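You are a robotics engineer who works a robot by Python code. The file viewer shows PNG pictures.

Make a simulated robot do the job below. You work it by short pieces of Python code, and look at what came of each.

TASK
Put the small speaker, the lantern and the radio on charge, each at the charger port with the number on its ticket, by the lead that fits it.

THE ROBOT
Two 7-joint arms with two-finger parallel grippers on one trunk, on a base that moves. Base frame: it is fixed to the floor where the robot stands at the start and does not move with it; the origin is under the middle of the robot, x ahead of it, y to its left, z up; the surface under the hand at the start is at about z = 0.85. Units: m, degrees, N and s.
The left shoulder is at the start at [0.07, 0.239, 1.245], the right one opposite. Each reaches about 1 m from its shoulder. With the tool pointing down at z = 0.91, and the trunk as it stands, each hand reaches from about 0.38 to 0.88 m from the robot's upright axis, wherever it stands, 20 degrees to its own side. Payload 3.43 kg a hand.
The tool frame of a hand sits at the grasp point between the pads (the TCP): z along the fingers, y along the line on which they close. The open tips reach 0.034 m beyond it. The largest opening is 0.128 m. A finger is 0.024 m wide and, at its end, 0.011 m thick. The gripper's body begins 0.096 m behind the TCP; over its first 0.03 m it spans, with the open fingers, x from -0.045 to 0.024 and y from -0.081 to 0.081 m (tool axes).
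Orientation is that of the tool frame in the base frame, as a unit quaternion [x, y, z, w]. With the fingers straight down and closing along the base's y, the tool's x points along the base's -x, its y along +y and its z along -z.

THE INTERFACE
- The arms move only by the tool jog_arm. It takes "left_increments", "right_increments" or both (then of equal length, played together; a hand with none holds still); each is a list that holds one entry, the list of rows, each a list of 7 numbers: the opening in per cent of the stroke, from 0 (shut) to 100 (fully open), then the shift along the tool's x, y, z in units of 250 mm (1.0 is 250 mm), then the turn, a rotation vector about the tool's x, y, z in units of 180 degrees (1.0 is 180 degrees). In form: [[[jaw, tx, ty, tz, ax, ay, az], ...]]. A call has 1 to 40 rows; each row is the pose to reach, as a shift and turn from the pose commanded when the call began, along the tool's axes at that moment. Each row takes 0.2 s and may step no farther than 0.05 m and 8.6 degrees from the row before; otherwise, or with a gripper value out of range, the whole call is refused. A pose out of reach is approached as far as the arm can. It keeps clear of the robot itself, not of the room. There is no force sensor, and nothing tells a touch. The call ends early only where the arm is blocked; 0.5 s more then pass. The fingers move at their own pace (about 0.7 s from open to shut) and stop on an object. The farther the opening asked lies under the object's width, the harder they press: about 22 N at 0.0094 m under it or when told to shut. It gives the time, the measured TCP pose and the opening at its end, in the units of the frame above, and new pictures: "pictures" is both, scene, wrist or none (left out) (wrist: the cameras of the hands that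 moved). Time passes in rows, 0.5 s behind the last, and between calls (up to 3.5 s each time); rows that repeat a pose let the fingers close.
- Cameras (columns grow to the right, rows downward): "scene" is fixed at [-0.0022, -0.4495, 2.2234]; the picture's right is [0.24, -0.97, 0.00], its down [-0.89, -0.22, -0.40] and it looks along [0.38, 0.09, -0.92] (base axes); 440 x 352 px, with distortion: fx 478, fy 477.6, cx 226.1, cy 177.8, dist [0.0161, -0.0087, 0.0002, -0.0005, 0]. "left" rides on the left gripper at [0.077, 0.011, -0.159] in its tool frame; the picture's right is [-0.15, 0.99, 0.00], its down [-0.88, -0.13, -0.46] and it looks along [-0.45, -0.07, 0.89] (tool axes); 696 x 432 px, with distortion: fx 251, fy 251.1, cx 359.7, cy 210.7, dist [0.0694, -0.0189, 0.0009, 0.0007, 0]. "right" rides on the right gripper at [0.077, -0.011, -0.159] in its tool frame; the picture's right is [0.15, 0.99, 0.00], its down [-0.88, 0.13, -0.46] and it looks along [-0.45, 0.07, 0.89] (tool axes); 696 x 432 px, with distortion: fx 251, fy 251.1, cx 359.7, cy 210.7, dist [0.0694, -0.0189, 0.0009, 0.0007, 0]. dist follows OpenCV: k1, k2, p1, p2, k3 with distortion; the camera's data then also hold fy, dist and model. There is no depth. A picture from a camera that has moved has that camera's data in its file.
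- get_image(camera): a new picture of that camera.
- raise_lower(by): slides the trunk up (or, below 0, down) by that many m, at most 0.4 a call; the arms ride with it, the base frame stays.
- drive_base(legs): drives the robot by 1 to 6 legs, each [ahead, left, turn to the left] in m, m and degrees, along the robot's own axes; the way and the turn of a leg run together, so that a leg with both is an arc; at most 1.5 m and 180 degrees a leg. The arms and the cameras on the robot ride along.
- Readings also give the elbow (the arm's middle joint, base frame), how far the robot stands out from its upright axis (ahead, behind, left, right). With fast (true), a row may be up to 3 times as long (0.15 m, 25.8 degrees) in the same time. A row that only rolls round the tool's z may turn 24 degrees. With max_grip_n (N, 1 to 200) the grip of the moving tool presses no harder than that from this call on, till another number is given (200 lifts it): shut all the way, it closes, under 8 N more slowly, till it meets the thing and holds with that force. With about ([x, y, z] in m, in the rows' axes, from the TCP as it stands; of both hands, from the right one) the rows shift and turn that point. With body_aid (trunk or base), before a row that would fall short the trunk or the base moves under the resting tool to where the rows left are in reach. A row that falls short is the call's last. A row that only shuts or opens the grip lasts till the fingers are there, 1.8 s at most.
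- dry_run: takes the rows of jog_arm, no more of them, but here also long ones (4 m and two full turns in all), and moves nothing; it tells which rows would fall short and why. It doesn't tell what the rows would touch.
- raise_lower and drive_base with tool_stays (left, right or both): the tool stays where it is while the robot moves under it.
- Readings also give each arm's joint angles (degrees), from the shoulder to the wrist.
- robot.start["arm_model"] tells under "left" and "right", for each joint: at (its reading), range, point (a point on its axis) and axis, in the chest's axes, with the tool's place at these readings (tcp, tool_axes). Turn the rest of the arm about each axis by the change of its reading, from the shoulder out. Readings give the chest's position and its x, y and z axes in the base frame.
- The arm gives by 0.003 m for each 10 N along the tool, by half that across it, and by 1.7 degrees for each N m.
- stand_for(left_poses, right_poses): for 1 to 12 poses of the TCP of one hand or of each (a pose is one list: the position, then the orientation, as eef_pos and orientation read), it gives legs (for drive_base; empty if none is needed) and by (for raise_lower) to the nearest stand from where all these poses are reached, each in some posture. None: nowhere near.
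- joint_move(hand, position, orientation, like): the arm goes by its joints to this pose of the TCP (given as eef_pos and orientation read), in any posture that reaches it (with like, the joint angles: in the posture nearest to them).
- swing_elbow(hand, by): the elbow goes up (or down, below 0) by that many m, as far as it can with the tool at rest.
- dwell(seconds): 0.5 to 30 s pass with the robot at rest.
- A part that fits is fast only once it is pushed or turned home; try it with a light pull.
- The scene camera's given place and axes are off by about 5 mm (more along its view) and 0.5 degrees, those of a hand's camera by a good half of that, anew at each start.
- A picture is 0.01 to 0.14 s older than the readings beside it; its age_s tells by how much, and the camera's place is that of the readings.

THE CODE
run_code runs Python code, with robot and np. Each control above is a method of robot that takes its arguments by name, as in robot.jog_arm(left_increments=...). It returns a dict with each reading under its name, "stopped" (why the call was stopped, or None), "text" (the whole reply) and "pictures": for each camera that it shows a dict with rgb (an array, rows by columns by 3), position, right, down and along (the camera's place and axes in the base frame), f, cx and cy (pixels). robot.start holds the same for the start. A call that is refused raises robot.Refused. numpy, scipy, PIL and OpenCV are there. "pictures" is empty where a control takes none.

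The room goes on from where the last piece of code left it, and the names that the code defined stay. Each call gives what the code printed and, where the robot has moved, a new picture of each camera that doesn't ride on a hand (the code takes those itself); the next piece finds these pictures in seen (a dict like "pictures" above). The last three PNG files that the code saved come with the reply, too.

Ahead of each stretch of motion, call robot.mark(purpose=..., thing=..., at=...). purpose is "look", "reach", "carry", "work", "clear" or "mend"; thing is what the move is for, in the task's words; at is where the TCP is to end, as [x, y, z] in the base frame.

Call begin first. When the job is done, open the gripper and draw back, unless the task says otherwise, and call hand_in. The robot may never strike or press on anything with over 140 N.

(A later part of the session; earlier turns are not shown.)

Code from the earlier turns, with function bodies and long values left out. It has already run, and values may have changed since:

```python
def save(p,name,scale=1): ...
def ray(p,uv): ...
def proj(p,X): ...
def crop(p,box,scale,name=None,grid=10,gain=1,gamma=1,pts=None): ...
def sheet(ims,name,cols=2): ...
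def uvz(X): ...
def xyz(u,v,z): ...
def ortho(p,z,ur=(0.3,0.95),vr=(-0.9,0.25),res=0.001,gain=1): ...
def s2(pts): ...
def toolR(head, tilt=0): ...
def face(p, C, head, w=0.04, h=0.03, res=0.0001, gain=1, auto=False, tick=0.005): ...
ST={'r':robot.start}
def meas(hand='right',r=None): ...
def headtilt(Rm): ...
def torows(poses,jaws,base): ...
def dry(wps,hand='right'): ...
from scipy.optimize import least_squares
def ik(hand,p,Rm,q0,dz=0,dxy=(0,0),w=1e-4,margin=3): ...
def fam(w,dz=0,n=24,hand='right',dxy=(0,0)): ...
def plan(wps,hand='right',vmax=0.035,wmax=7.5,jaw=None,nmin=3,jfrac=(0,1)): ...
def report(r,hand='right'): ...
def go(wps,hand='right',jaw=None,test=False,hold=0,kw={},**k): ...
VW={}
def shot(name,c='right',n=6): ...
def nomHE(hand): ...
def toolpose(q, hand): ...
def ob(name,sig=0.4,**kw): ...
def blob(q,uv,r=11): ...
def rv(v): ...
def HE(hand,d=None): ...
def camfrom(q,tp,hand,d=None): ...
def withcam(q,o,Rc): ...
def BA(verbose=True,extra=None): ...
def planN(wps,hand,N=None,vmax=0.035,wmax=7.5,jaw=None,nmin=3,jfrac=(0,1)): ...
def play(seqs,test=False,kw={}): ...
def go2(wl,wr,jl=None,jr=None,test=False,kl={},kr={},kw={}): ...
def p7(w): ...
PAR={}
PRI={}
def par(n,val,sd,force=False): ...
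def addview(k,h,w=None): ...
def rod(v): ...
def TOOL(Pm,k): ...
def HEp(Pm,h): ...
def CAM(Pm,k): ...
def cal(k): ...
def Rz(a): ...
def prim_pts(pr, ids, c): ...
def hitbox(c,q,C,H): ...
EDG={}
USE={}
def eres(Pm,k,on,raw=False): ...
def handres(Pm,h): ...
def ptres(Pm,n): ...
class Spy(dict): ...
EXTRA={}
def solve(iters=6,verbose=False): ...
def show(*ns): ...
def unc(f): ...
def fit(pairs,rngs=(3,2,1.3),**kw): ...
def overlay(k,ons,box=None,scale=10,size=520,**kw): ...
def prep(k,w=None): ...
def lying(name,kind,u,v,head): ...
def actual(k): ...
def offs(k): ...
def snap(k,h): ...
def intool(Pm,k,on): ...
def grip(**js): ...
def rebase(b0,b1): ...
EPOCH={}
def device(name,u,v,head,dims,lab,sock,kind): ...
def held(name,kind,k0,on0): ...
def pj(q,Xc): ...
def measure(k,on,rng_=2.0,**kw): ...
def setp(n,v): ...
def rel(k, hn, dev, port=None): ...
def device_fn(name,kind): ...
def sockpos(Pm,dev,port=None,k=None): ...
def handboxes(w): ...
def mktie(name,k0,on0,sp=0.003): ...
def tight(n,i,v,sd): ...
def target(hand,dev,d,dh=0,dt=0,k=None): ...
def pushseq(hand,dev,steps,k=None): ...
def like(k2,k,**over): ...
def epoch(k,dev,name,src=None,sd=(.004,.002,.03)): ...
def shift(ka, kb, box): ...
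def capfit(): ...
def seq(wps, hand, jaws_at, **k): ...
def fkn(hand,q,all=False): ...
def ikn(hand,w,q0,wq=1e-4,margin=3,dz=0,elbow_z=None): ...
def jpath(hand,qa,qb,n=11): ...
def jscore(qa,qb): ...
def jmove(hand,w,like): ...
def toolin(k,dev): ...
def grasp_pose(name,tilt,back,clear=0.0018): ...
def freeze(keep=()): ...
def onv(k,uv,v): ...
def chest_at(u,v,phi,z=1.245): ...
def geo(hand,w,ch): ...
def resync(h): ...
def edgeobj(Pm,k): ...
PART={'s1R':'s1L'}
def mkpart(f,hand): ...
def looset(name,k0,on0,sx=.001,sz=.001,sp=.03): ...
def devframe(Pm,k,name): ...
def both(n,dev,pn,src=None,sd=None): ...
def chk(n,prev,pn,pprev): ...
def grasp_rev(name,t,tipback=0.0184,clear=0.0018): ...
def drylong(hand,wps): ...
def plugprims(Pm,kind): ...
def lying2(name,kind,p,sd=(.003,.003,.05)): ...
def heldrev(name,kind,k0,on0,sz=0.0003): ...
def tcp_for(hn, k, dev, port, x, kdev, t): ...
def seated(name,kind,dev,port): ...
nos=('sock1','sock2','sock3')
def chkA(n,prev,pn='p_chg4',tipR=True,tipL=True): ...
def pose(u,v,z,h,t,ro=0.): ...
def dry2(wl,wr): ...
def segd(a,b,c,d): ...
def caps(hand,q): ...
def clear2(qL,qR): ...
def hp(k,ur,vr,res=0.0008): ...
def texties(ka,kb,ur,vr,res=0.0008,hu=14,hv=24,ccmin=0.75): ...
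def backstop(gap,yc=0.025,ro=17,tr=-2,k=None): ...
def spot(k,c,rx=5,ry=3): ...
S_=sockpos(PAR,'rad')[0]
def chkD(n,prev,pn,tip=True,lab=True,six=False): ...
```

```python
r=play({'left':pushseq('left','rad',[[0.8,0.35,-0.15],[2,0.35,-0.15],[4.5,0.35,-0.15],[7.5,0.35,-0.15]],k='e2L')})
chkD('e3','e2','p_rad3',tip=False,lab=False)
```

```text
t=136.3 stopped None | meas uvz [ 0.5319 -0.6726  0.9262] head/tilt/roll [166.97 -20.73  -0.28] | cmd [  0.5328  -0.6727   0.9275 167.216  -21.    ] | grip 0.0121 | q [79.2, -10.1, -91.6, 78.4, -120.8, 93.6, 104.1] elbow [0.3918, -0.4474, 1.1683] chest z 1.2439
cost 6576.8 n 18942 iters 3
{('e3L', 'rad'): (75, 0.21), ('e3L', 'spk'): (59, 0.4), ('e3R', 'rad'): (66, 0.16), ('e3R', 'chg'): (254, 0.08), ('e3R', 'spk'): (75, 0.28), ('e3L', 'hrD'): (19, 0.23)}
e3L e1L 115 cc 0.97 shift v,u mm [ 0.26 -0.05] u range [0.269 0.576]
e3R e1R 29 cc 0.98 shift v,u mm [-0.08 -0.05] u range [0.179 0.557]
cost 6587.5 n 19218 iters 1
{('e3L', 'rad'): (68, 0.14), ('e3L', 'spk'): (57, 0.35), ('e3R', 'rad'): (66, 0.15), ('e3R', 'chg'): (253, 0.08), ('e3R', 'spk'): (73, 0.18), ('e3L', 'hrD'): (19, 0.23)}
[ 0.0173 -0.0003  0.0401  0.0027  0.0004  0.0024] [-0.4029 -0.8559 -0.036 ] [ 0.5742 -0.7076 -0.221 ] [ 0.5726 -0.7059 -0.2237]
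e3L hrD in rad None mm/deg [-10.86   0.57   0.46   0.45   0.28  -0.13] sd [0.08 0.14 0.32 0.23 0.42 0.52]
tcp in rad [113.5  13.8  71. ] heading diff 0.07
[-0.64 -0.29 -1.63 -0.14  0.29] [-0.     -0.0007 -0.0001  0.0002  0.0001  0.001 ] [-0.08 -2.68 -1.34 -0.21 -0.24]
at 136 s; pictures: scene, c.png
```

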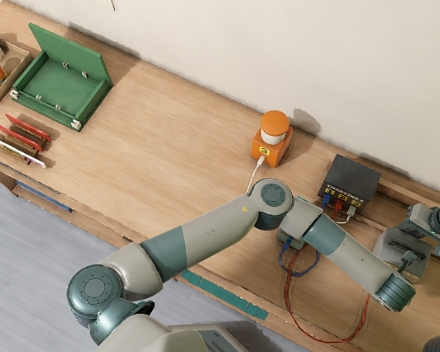

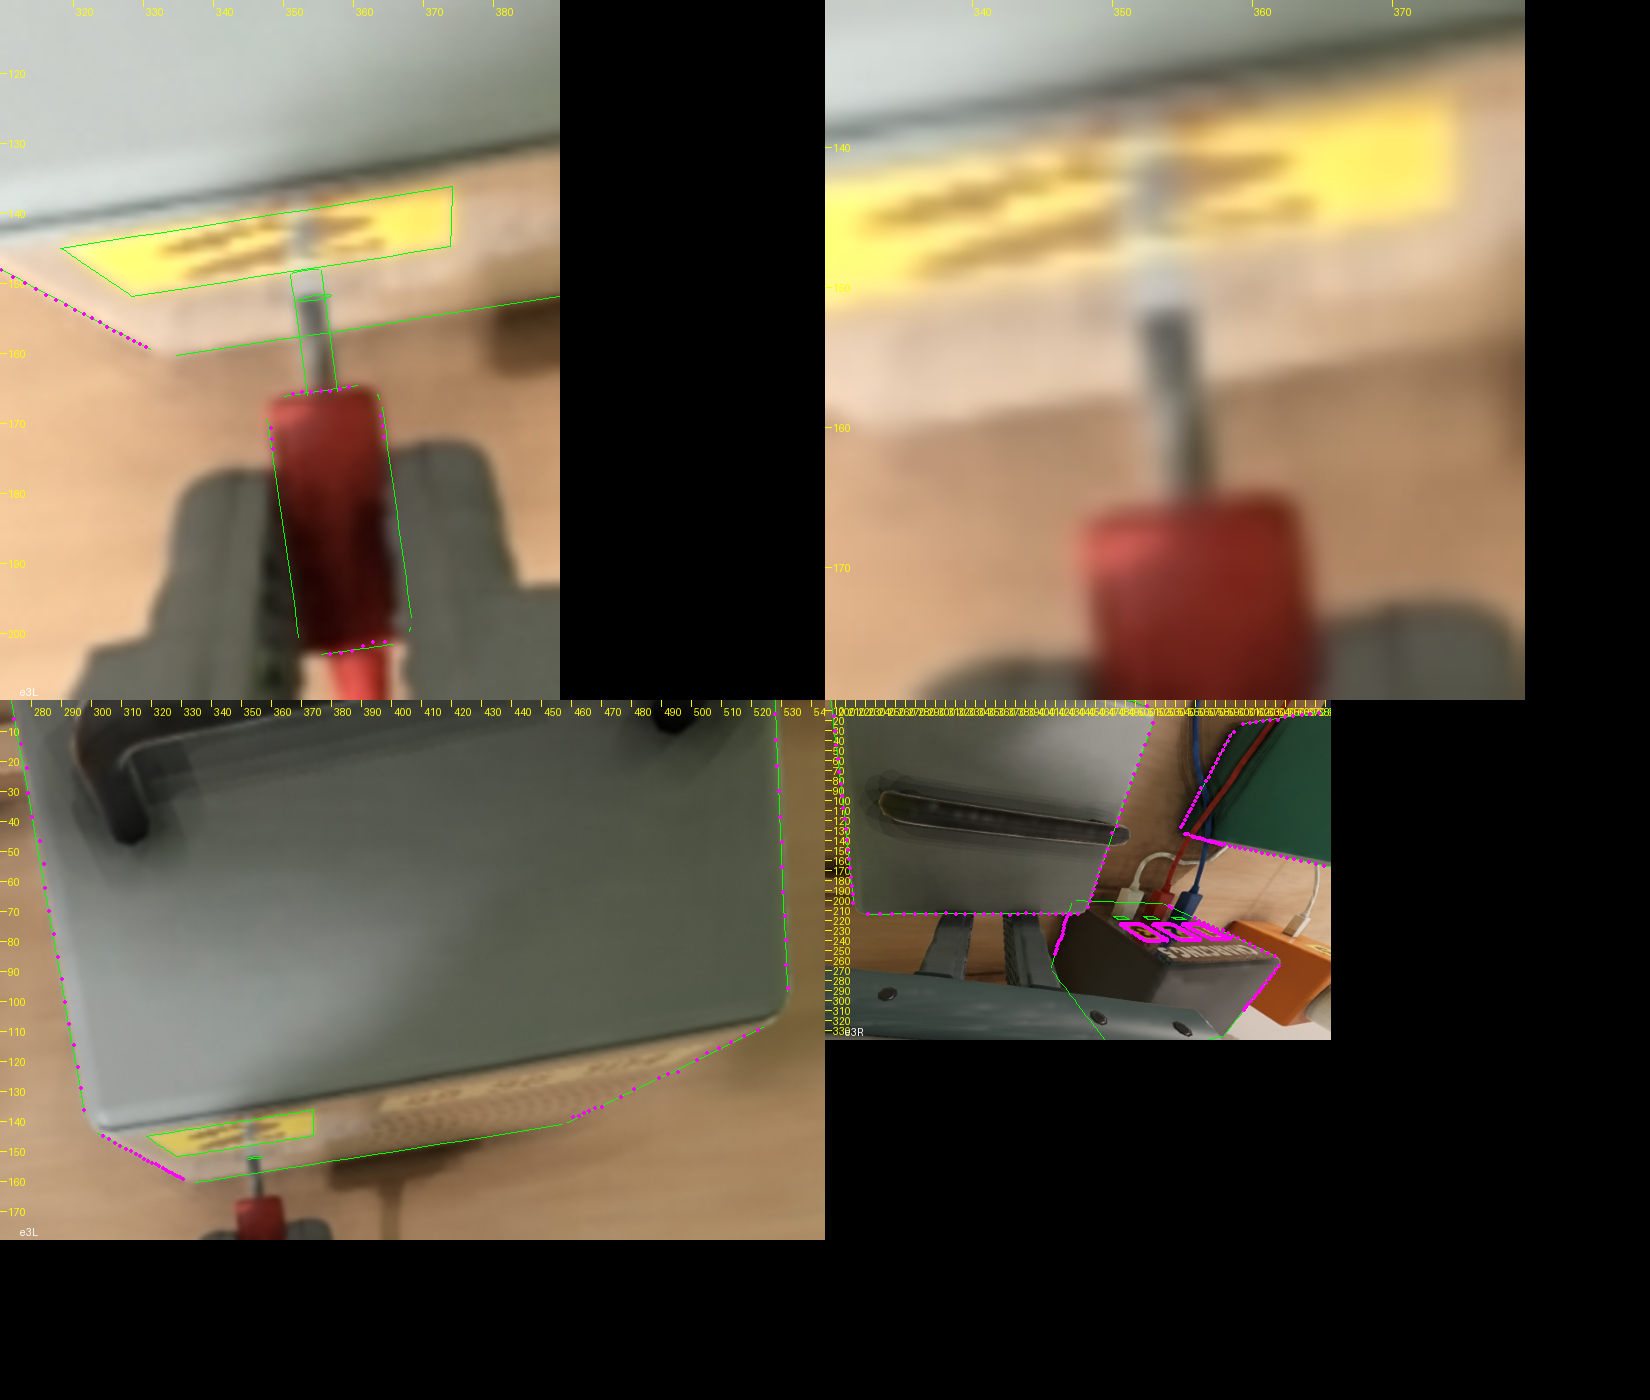

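```python
r=play({'left':pushseq('left','rad',[[2,0,0],[5,0,0],[8,0,0],[11,0,0],[13,0,0]],k='e3L')})
chkD('e4','e3','p_rad4',tip=False,lab=False,six=True)
```

```text
t=137.8 stopped None | meas uvz [ 0.5415 -0.673   0.9263] head/tilt/roll [166.87 -20.37  -0.26] | cmd [  0.5458  -0.6724   0.9275 167.216  -21.    ] | grip 0.0121 | q [79.4, -9.9, -91.3, 76.8, -120.4, 92.7, 102.2] elbow [0.3964, -0.4459, 1.167] chest z 1.244
cost 6861.3 n 19767 iters 3
{('e4L', 'rad'): (75, 0.18), ('e4L', 'spk'): (60, 0.31), ('e4R', 'rad'): (66, 0.17), ('e4R', 'chg'): (255, 0.11), ('e4R', 'spk'): (75, 0.25), ('e4L', 'hrD'): (18, 0.39)}
e4L e1L 105 cc 0.97 shift v,u mm [ 0.3 -0.2] u range [0.258 0.576]
e4R e1R 28 cc 0.98 shift v,u mm [-0.4   0.04] u range [0.179 0.557]
cost 6862.1 n 20026 iters 1
{('e4L', 'rad'): (73, 0.16), ('e4L', 'spk'): (58, 0.32), ('e4R', 'rad'): (65, 0.17), ('e4R', 'chg'): (254, 0.1), ('e4R', 'spk'): (74, 0.19), ('e4L', 'hrD'): (18, 0.39)}
[ 0.0173 -0.0003  0.0402  0.0035  0.0005  0.0048] [-0.3268 -1.2187 -0.0404] [ 0.5763 -0.7081 -0.2264 -0.0001  0.0026 -0.0004] [ 0.5726 -0.7059 -0.2238]
e4L hrD in rad None mm/deg [-4.03  0.52  0.44  0.32  0.75  0.11] sd [0.09 0.14 0.36 0.24 0.43 0.51]
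tcp in rad [113.1  15.   71.9] heading diff 0.18
[-4.31 -0.94 -1.37 -0.35  0.74] [-0.0001 -0.0008  0.0001  0.0003  0.0001  0.0001] [ 1.72 -2.78 -0.44 -0.41  0.36]
at 138 s; pictures: scene, c.png
```

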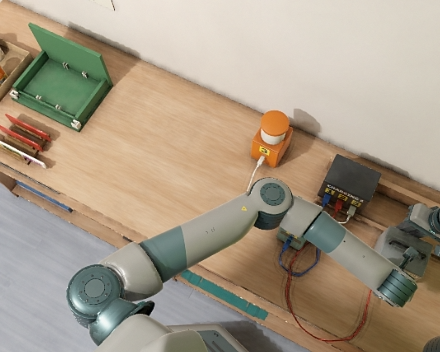

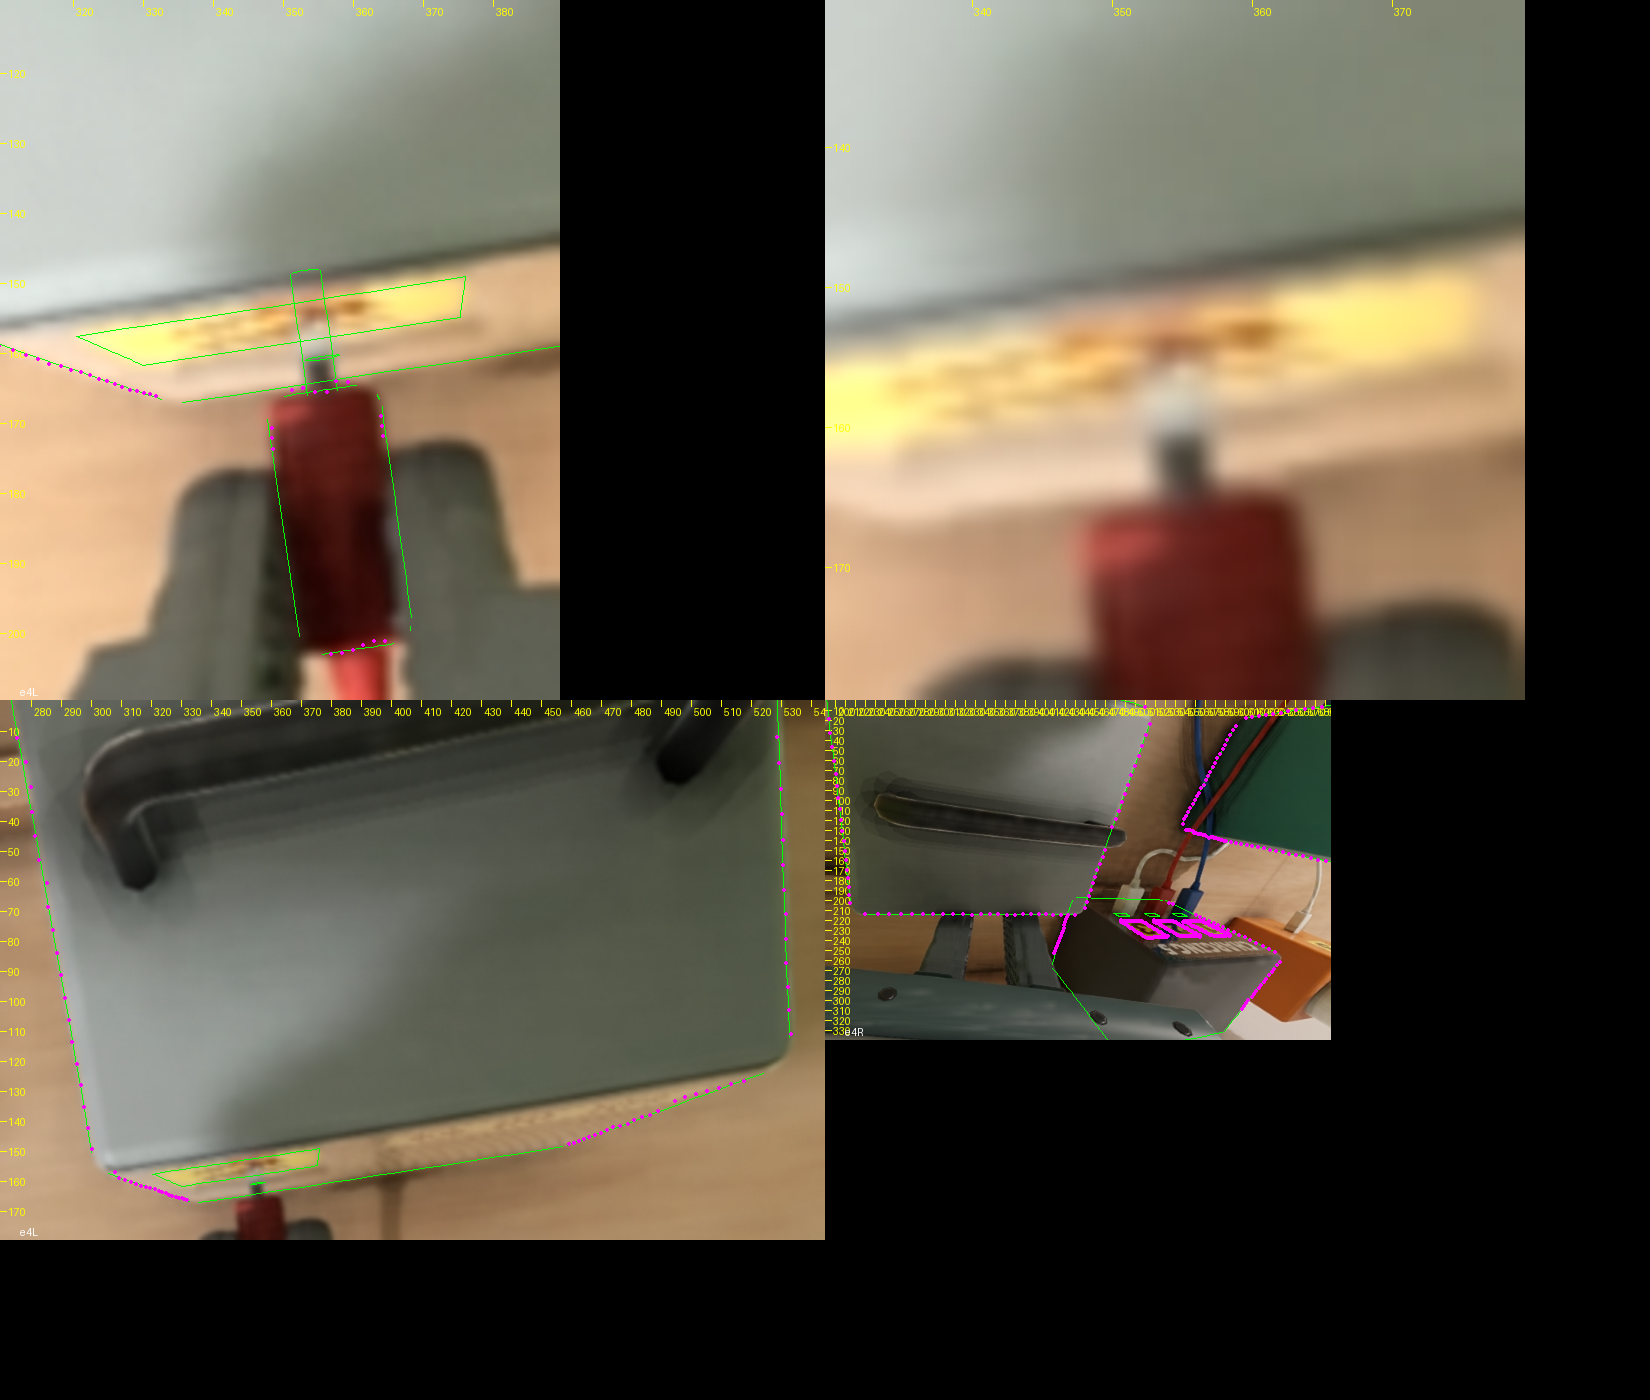

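```python
r=play({'left':pushseq('left','rad',[[2.5,0,0],[5,0,0],[7.5,0,0]],k='e4L')})
chkD('e5','e4','p_rad5',tip=False,lab=False,six=True)
```

```text
t=138.8 stopped None | meas uvz [ 0.5464 -0.6725  0.9271] head/tilt/roll [166.75 -20.15  -0.26] | cmd [  0.5533  -0.6723   0.9275 167.216  -21.    ] | grip 0.0121 | q [79.5, -9.8, -91.2, 76.0, -120.1, 92.3, 101.3] elbow [0.3935, -0.4439, 1.169] chest z 1.244
cost 7104.1 n 20576 iters 4
{('e5L', 'rad'): (76, 0.2), ('e5L', 'spk'): (59, 0.22), ('e5R', 'rad'): (66, 0.11), ('e5R', 'chg'): (258, 0.08), ('e5R', 'spk'): (73, 0.27), ('e5L', 'hrD'): (18, 0.35)}
e5L e1L 96 cc 0.97 shift v,u mm [ 0.24 -0.22] u range [0.246 0.576]
e5R e1R 26 cc 0.98 shift v,u mm [-0.29  0.08] u range [0.134 0.557]
cost 7098.7 n 20811 iters 4
{('e5L', 'rad'): (74, 0.12), ('e5L', 'spk'): (58, 0.2), ('e5R', 'rad'): (66, 0.13), ('e5R', 'chg'): (257, 0.08), ('e5R', 'spk'): (68, 0.19), ('e5L', 'hrD'): (18, 0.32)}
[ 0.0165 -0.0005  0.0427  0.0035  0.001   0.0064] [  0.0666 -11.9583  -0.1108] [ 0.578  -0.708  -0.2293  0.      0.0043  0.0012] [ 0.5725 -0.7059 -0.2238]
e5L hrD in rad None mm/deg [ 0.01  0.61 -2.41  0.21  0.9   0.33] sd [0.09 0.14 0.75 0.24 0.43 0.5 ]
tcp in rad [112.9  15.3  72. ] heading diff 0.35
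[-5.99 -0.97 -1.25 -0.39  0.95] [ 0.0005 -0.0008  0.0001  0.0006 -0.0001  0.0021] [ 3.3  -2.81 -0.42 -0.4   0.65]
at 139 s; pictures: scene, c.png
```

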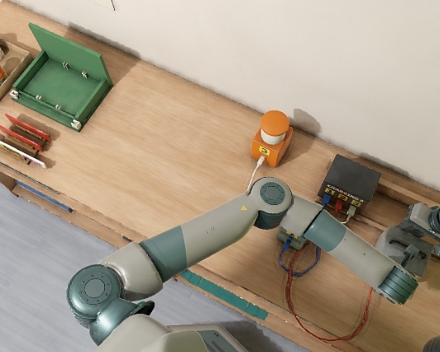

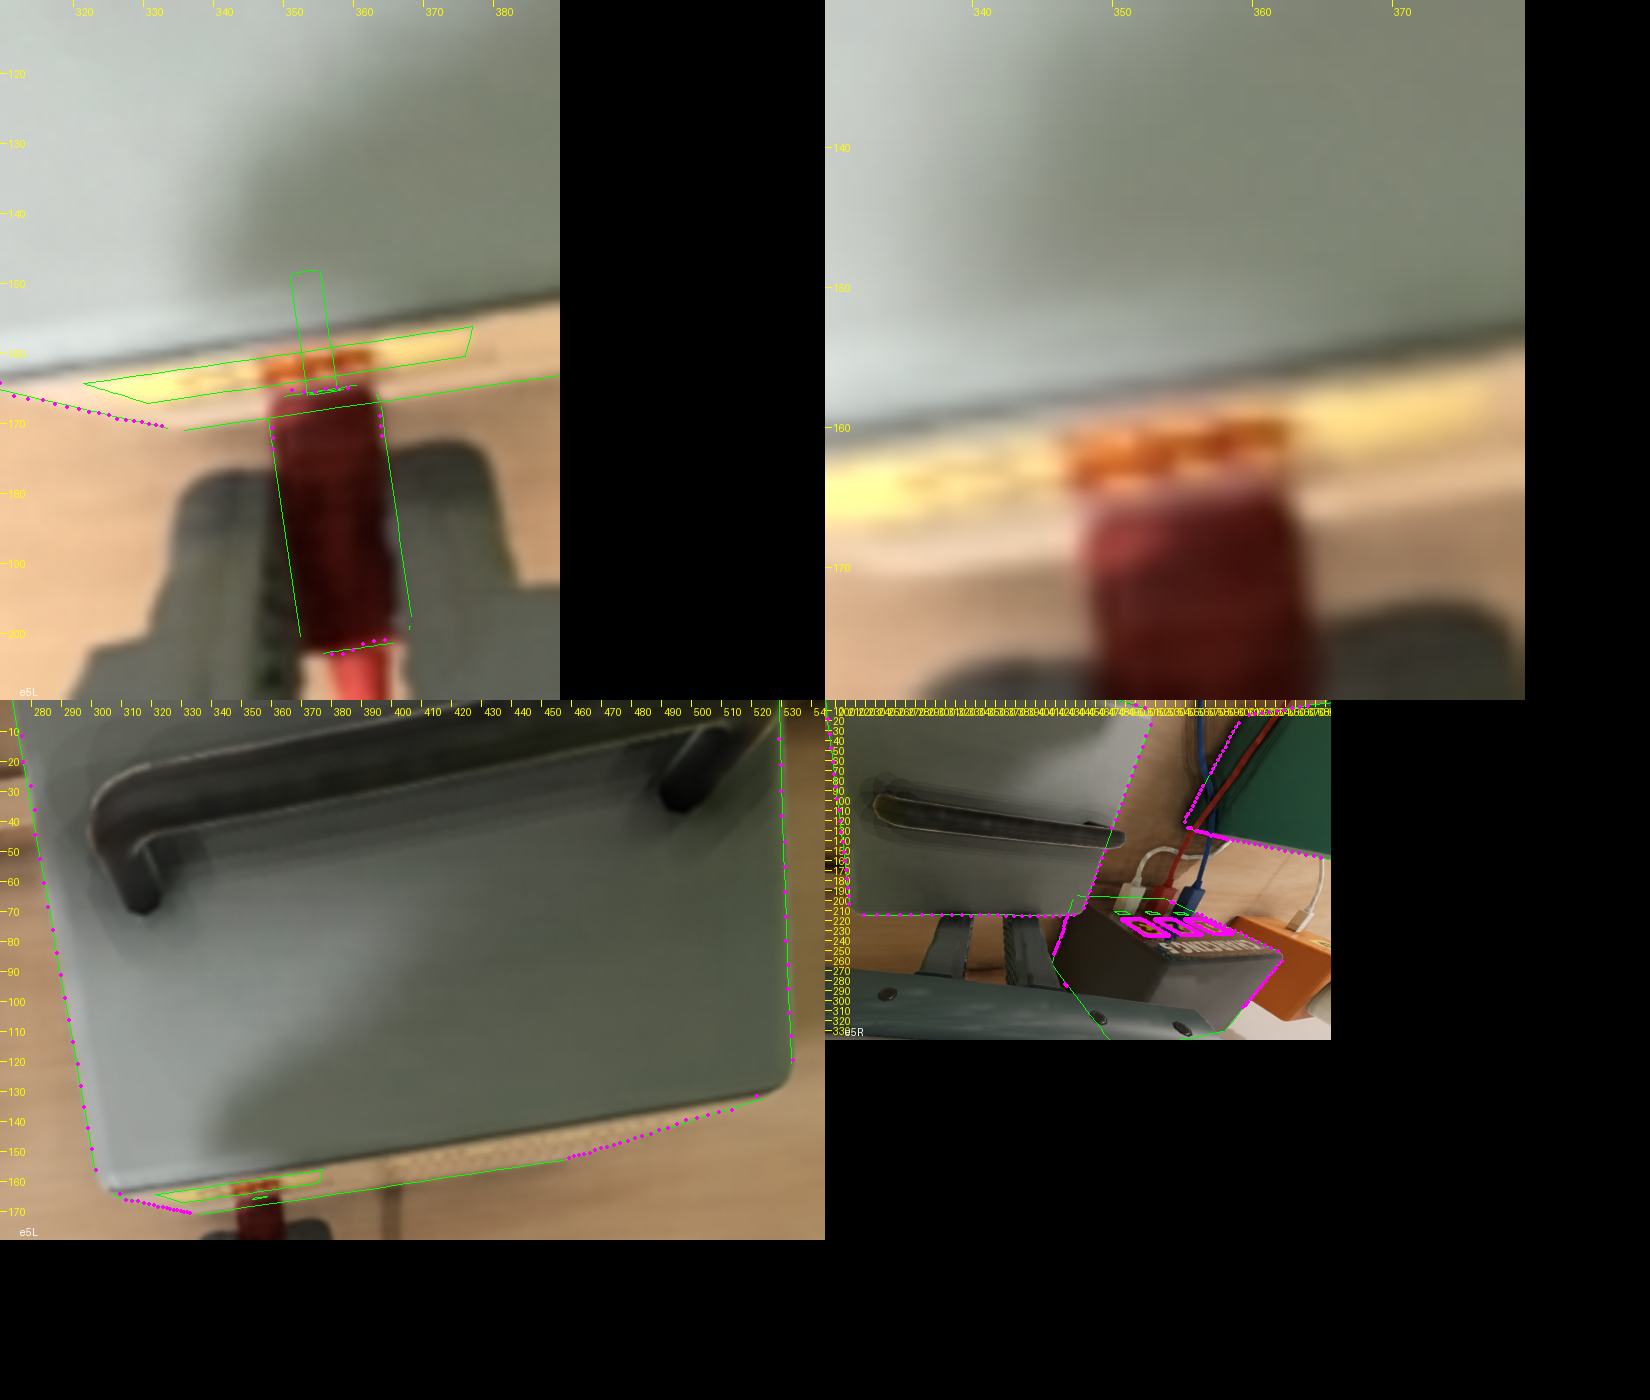

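```python
r=play({'left':pushseq('left','rad',[[1.8,0,0],[1.8,0,0],[-3,0.2,0],[-8,0.5,0],[-12,0.7,0]],k='e4L')})
PAR['h_hrD'][:3]=[0.0173,-0.0003,0.0401]; PRI['h_hrD']=(PAR['h_hrD'].copy(),np.array([.0002,.0003,.0001,.004,.01,.01]))
PAR['p_rad5'][:]=PAR['p_rad5']
par('p_rad6',np.r_[PAR['p_rad'][:3]+[0.0005,-0.001,0],0,0,0],[.003,.002,.02,.0002,.002,.004])
chkD('e6','e5','p_rad6',tip=False,lab=False,six=True); rel('e5L','hrD','rad')
```

```text
t=140.3 stopped None | meas uvz [ 0.5423 -0.6719  0.9255] head/tilt/roll [167.07 -20.97  -0.18] | cmd [  0.5413  -0.6718   0.9275 167.216  -21.    ] | grip 0.0121 | q [79.4, -9.7, -91.6, 77.5, -121.0, 92.9, 103.0] elbow [0.3945, -0.4426, 1.1664] chest z 1.244
cost 7350.7 n 21359 iters 4
{('e6L', 'rad'): (76, 0.23), ('e6L', 'spk'): (59, 0.25), ('e6R', 'rad'): (65, 0.18), ('e6R', 'chg'): (254, 0.08), ('e6R', 'spk'): (76, 0.25), ('e6L', 'hrD'): (18, 0.27)}
e6L e1L 98 cc 0.96 shift v,u mm [-0.1   0.03] u range [0.258 0.576]
e6R e1R 28 cc 0.98 shift v,u mm [-0.03  0.12] u range [0.179 0.557]
cost 7354.2 n 21608 iters 1
{('e6L', 'rad'): (76, 0.2), ('e6L', 'spk'): (58, 0.29), ('e6R', 'rad'): (65, 0.17), ('e6R', 'chg'): (253, 0.08), ('e6R', 'spk'): (75, 0.15), ('e6L', 'hrD'): (18, 0.27)}
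[ 0.0173 -0.0004  0.0401  0.0084  0.0005  0.0124] [-0.355  -1.1595 -0.0354] [ 0.5739 -0.7062 -0.2196  0.      0.0041  0.0012] [ 0.5725 -0.7059 -0.2238]
e6L hrD in rad None mm/deg [-0.19  0.47  0.13  0.43 -0.08  0.39] sd [0.08 0.13 0.24 0.24 0.36 0.48]
tcp in rad [113.3  12.5  70.5] heading diff 0.1
[ 1.04  0.21 -1.91 -0.12  0.  ] [-0.0008 -0.0007 -0.0001  0.0001 -0.0005  0.0004] [-0.45 -2.67 -1.87 -0.1  -0.17]
e5L hrD in rad None mm/deg [-0.17  0.49  0.3   0.49  0.87  0.67] sd [0.08 0.13 0.24 0.24 0.36 0.48]
at 140 s; pictures: scene, c.png
```

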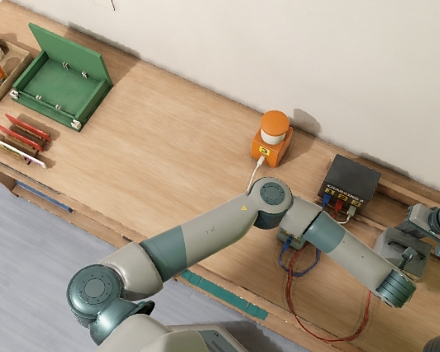

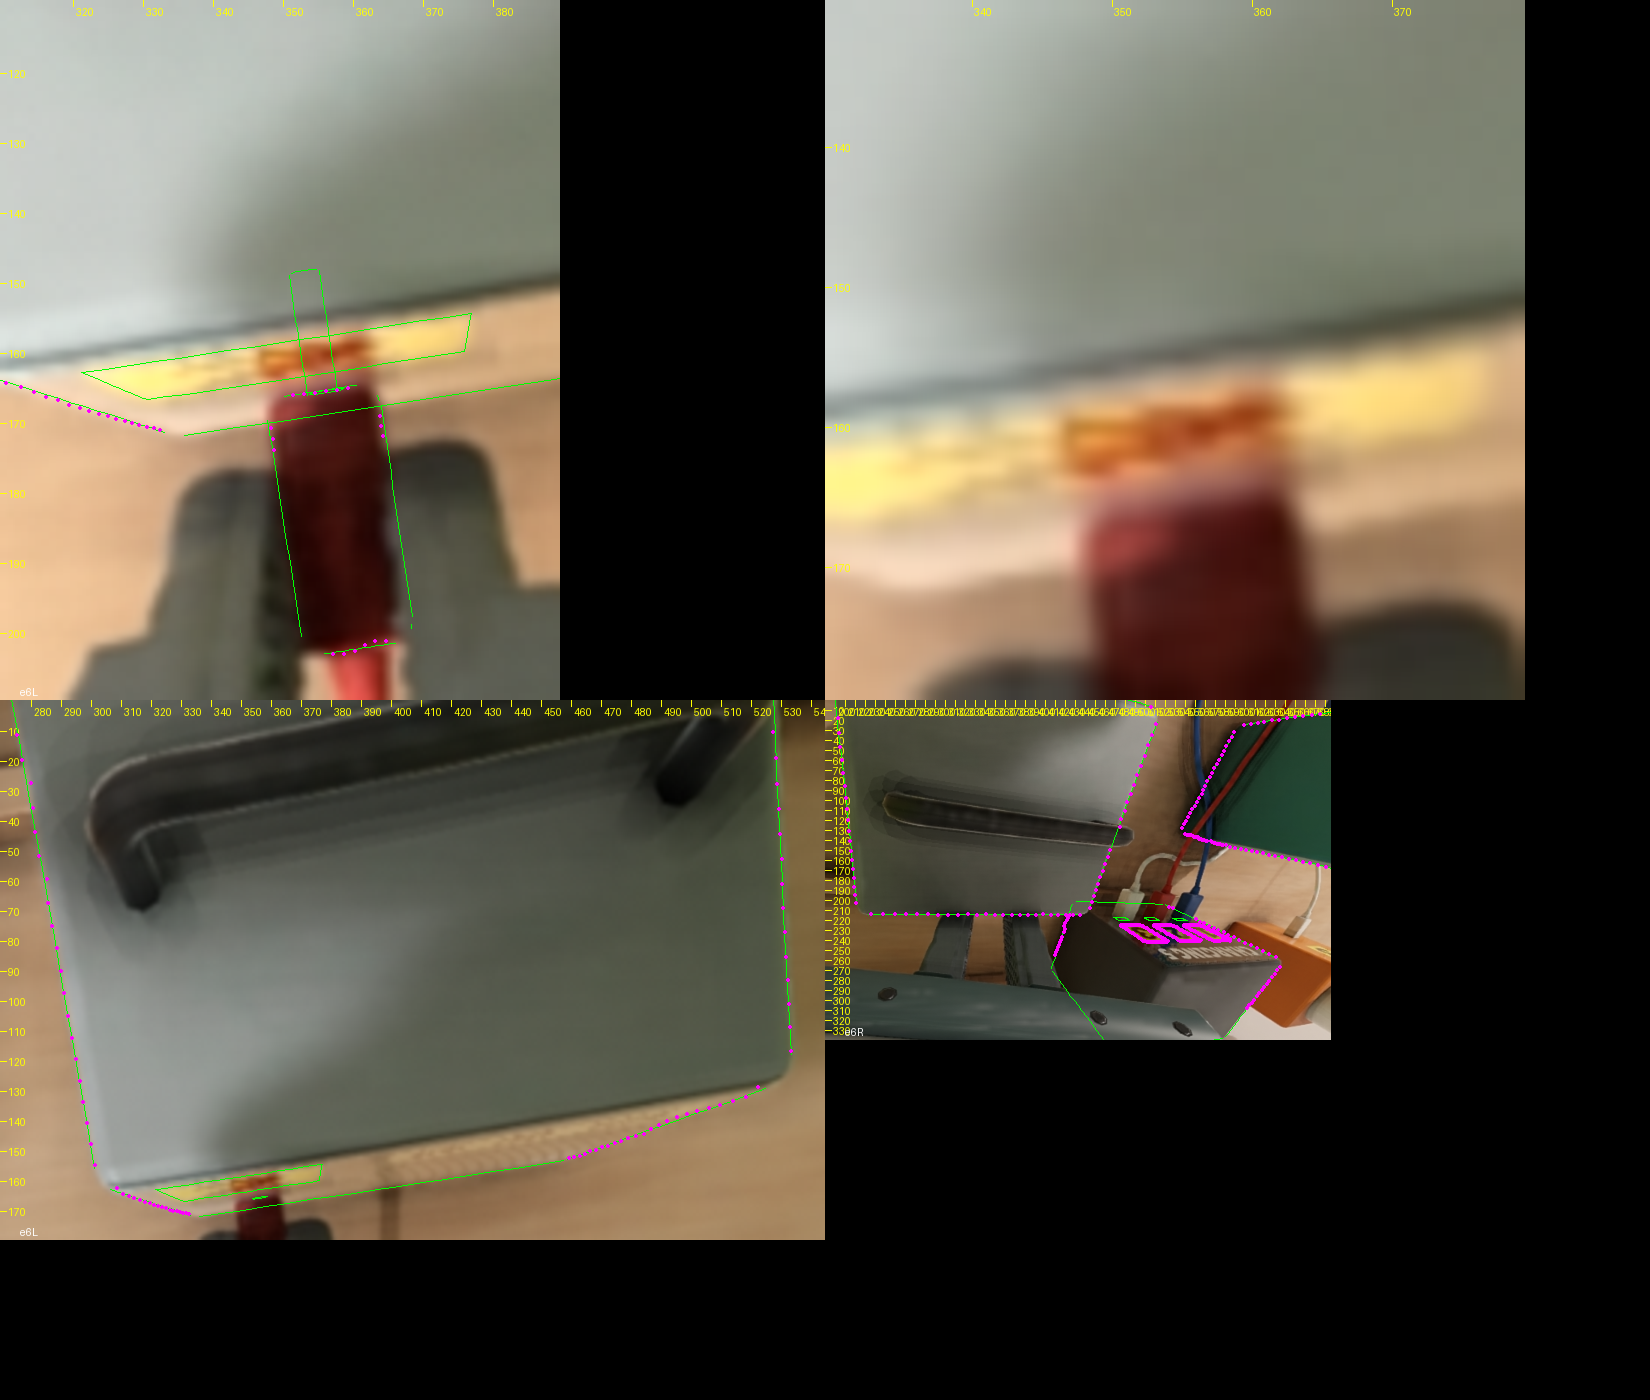

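```python
WL=[(0.524,-0.670,0.972,167.2,-21),(0.49,-0.60,1.05,165,-20),(0.45,-0.47,1.13,160,-18)]
WR=[(0.697,-0.692,0.955,-12.6,-2,16),(0.70,-0.70,1.04,-14,0,9),(0.68,-0.70,1.16,-16,0,0)]
for w in WR: print(np.round(geo('right',w,ST['r']),3))
for w in WL: print(np.round(geo('left',w,ST['r']),3))
robot.mark(purpose='clear',thing='radio and its red plug',at=[float(x) for x in xyz(*WL[-1][:3])])
grip(left=25)
r=go2(WL,WR,jl=100,jr=100,kl=dict(jfrac=(0.5,1)),kr=dict(jfrac=(0.6,1)))
if r:
    print(uvz(r['right_elbow']))
    snap('f1L','left'); snap('f1R','right'); snap('S14','scene'); save(VW['f1L'],'a.png',2); save(VW['f1R'],'b.png',2); crop(VW['S14'],(220,100,440,352),6,'c.png',grid=0)
```

```text
[ 0.725 15.466 -0.809]
[ 0.712 16.398 -0.816]
[ 0.702 15.492 -0.808]
[  0.628 -14.422  -0.561]
[ 0.549 -5.889 -0.559]
[ 0.432  9.732 -0.559]
t=140.9 stopped None | meas uvz [ 0.5412 -0.6709  0.9269] head/tilt/roll [167.09 -20.96  -0.29] | cmd [  0.5413  -0.6718   0.9275 167.216  -21.    ] | grip 0.032 | q [79.5, -9.8, -91.5, 77.5, -120.8, 93.1, 103.0] elbow [0.395, -0.4427, 1.1699] chest z 1.244
t=143.9 stopped None | meas uvz [ 0.4522 -0.4689  1.1321] head/tilt/roll [160.2  -18.19  -0.14] | cmd [  0.45  -0.47   1.13 160.   -18.  ] | grip 0.1282 | q [105.0, 14.1, -86.0, 123.4, -89.9, 97.1, 117.6] elbow [0.4776, -0.2884, 1.3572] chest z 1.2467
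t=143.9 stopped None | meas uvz [ 0.6779 -0.7027  1.1587] head/tilt/roll [-15.87  -0.02   0.11] | cmd [  0.68  -0.7    1.16 -16.     0.     0.  ] | grip 0.128 | q [102.2, 20.8, -89.0, 60.1, -82.7, 100.1, -152.6] elbow [0.1549, -0.878, 1.3326] chest z 1.2467
[ 0.3627 -0.8144  1.3326]
at 144 s; pictures: scene, a.png, b.png, c.png
```

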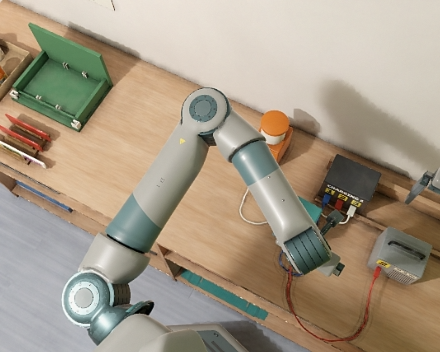

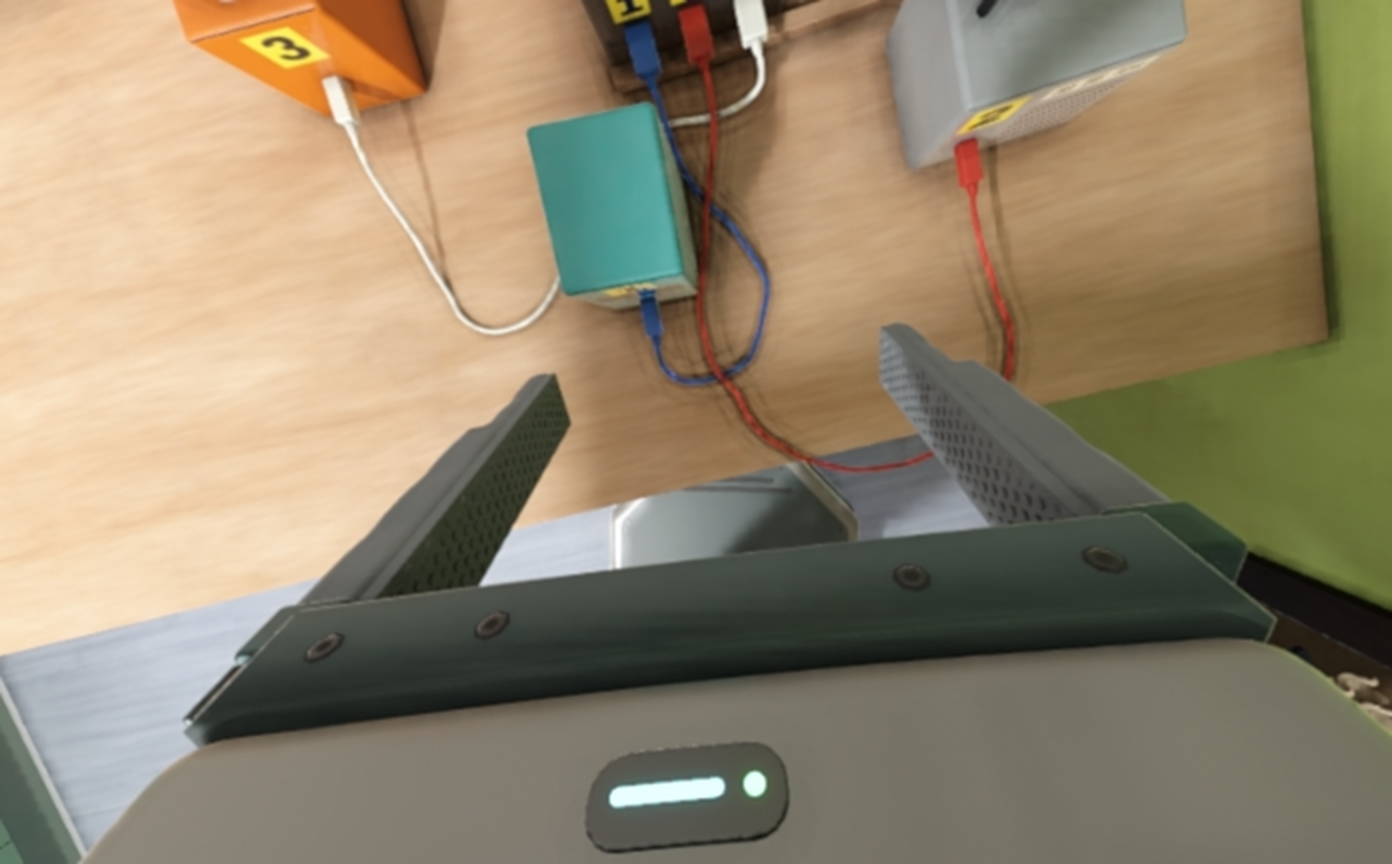

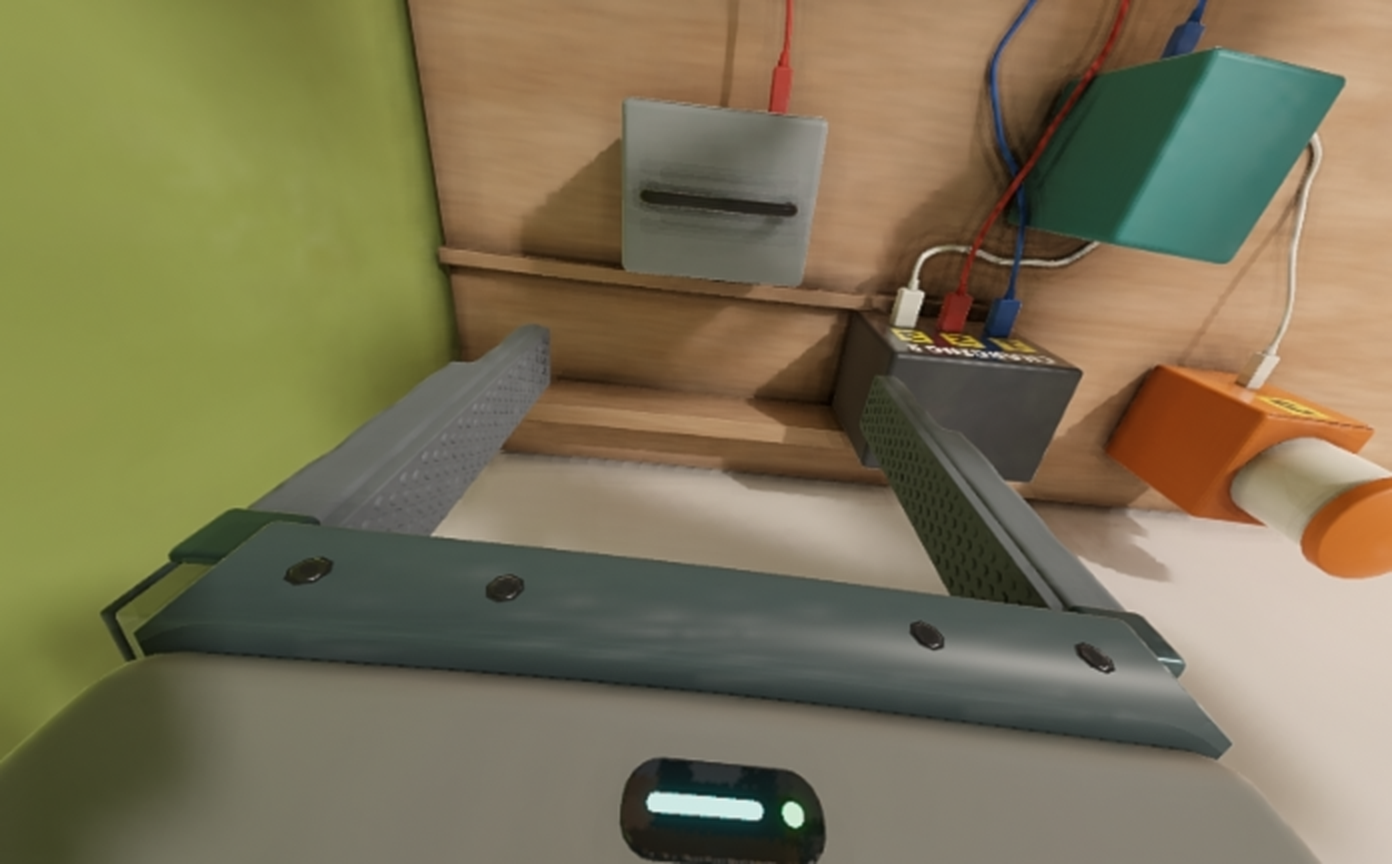

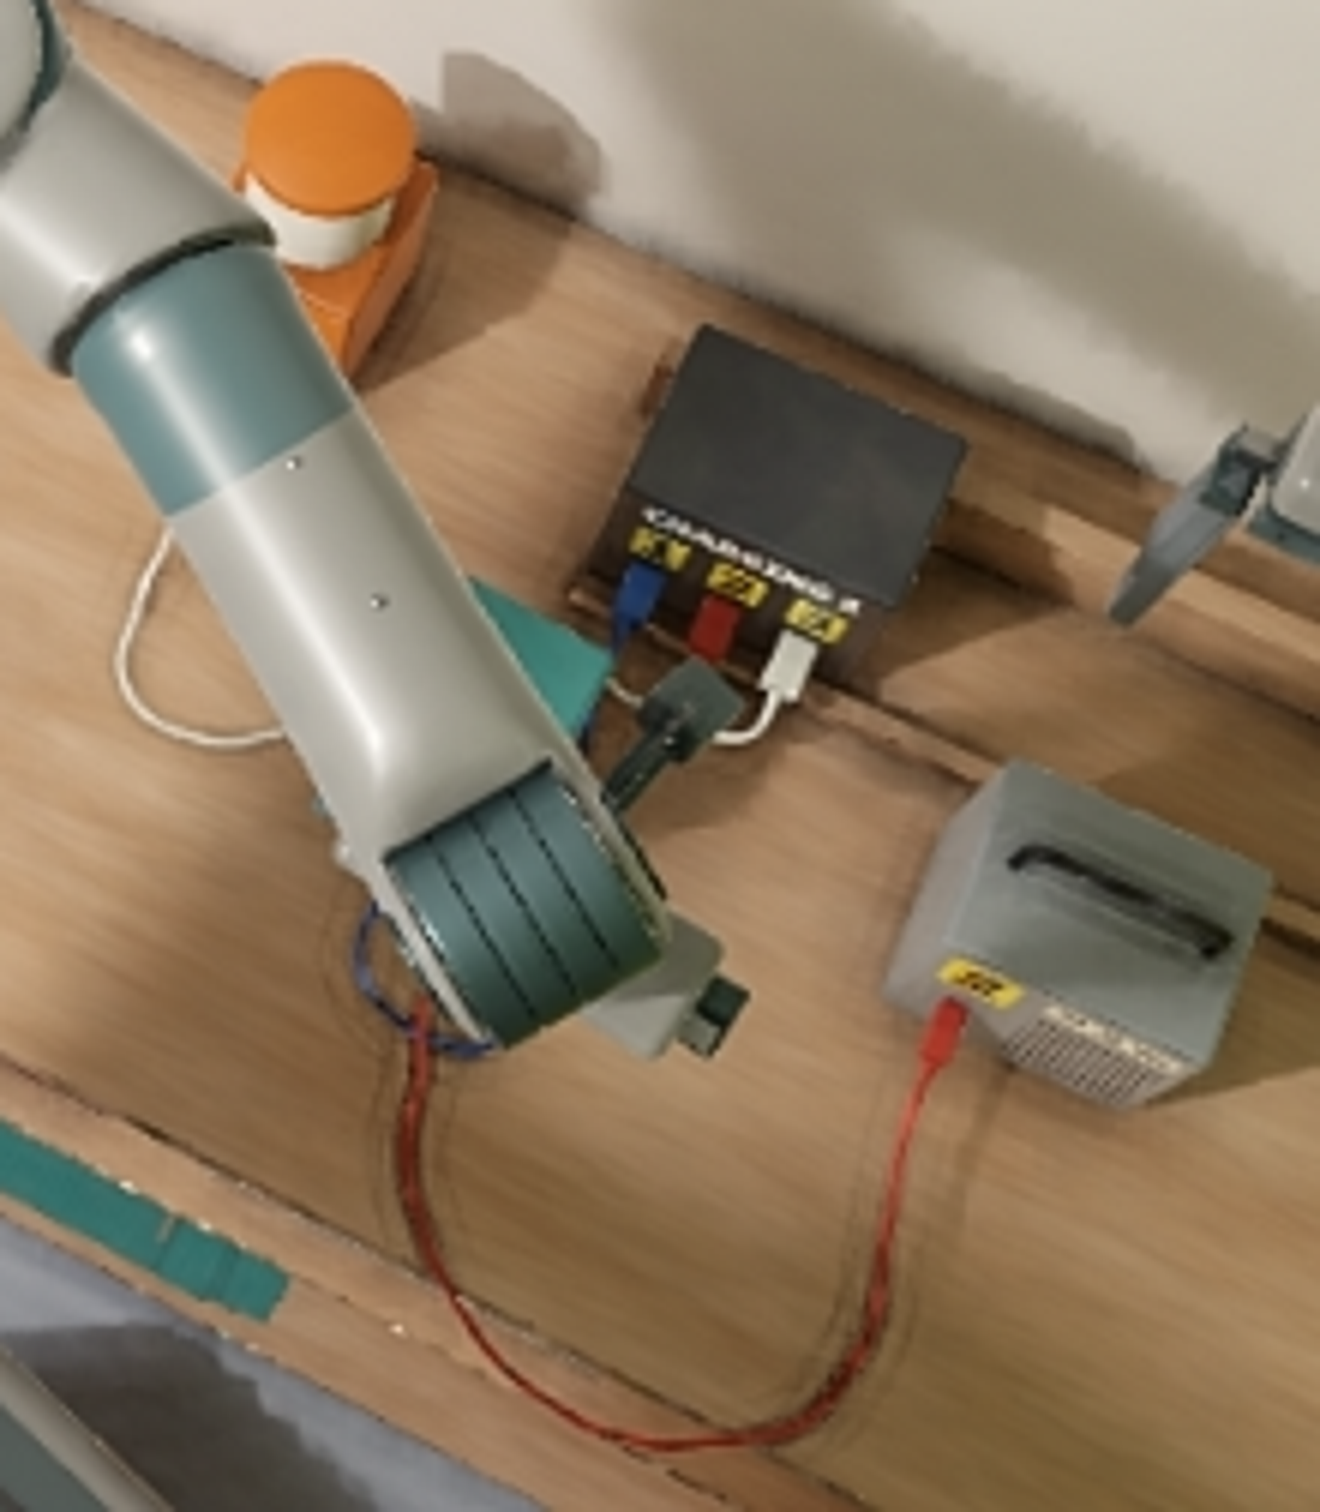

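```python
for n,s in[('p_radZ',PAR['p_rad6'][:3]),('p_spkZ',PAR['p_spkF']),('p_lanZ',PAR['p_lanF']),('p_chgZ',PAR['p_chg7'])]:
    par(n,s,[.003,.003,.02],True)
    for k in('f1L','f1R'): EPOCH[k,n[2:5]]=n
Zs={'zB':('A','chg',1),'zR':('A','chg',2),'zW':('A','chg',3),'zL':('B','lan',None),'zS':('C','spk',None),'zJ':('Jr','rad',None)}
for n,(kind,dev,port) in Zs.items():
    seated(n,kind,dev,port); PRI['q_'+n][1][:]=[.004,.0005,.0005,.01,.03,.03]
prs=[]
for k in('f1L','f1R'):
    USE[k,'rad']=(('sock',)+(('lab',) if k=='f1R' else ()),('zJ',)); USE[k,'spk']=(('sock','lab'),('zS',)); USE[k,'lan']=(('sock',),('zL',)); USE[k,'chg']=(nos+(('body',6),('body',7)),('zB','zR','zW'))
    prs+=[(k,d) for d in('rad','spk','lan','chg')]
fit(prs,rngs=(3,2))
p2=[]
for k in('f1L','f1R'):
    for n,(kind,dev,port) in Zs.items():
        USE[k,n]=((('body',4),('body',6),('body',8),('body',9)),(dev,)); p2.append((k,n))
fit(prs+p2,rngs=(2,1.3))
for n in Zs: v,sd=unc(lambda Pm:np.r_[Pm['q_'+n][:3]*1e3,np.degrees(Pm['q_'+n][3:])]); print(n,Zs[n],np.round(v,1),'sd',np.round(sd[:1],2))
for d in('rad','spk','lan','chg'): e=PAR['p_'+d+'Z']-PAR['p_'+d]; print(d,'moved mm',np.round(e[:2]*1e3,1),'turned deg',round(float(np.degrees(e[2])),2))
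sheet([overlay('f1L',['zL'],(150,25,195,75),9),overlay('f1L',['zB','zR','zW'],(305,0,395,50),6),overlay('f1L',['zS'],(300,135,345,185),9,gain=1.4),overlay('f1L',['zJ'],(462,55,507,105),9),overlay('f1R',['zB','zR','zW'],(438,135,520,180),7,gain=1.4),overlay('f1R',['zL'],(605,160,650,210),9,gain=1.3)],'c.png',3)
```

```text
cost 7915.4 n 22622 iters 3
{('f1L', 'rad'): (137, 0.22), ('f1L', 'spk'): (129, 0.16), ('f1L', 'lan'): (125, 0.12), ('f1L', 'chg'): (34, 0.05), ('f1R', 'rad'): (96, 0.29), ('f1R', 'spk'): (144, 0.37), ('f1R', 'lan'): (159, 0.26), ('f1R', 'chg'): (190, 0.13)}
cost 7904.7 n 22908 iters 3
{('f1L', 'rad'): (131, 0.21), ('f1L', 'spk'): (127, 0.16), ('f1L', 'lan'): (126, 0.09), ('f1L', 'chg'): (34, 0.06), ('f1R', 'rad'): (96, 0.22), ('f1R', 'spk'): (142, 0.32), ('f1R', 'lan'): (157, 0.18), ('f1R', 'chg'): (190, 0.12), ('f1L', 'zB'): (31, 0.26), ('f1L', 'zR'): (31, 0.19), ('f1L', 'zW'): (23, 0.15), ('f1L', 'zL'): (27, 0.17), ('f1L', 'zS'): (20, 0.27), ('f1L', 'zJ'): (24, 0.13), ('f1R', 'zB'): (24, 0.09), ('f1R', 'zR'): (22, 0.25), ('f1R', 'zW'): (21, 0.19), ('f1R', 'zL'): (22, 0.06), ('f1R', 'zS'): (22, 0.25), ('f1R', 'zJ'): (30, 0.2)}
zB ('A', 'chg', 1) [ 1.3  0.5 -0.3 -0.6 -1.2  0.9] sd [0.31]
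zR ('A', 'chg', 2) [-0.   0.4 -0.1  0.4  0.3  0.2] sd [0.41]
zW ('A', 'chg', 3) [ 0.8  0.4 -0.3  0.1 -0.2 -0.4] sd [0.3]
zL ('B', 'lan', None) [ 0.2  0.3  0.2 -0.2 -0.4 -0.1] sd [0.67]
zS ('C', 'spk', None) [-0.6  0.2  0.2  0.  -0.3  0.7] sd [0.21]
zJ ('Jr', 'rad', None) [-0.8  0.4  0.2  0.1  0.6 -0.3] sd [0.23]
rad moved mm [ 1.3 -0.8] turned deg 0.12
spk moved mm [-0.8 -1.3] turned deg -0.17
lan moved mm [5.7 0.6] turned deg -0.27
chg moved mm [ 1.2 -0.2] turned deg -0.21
at 144 s; pictures: c.png
```

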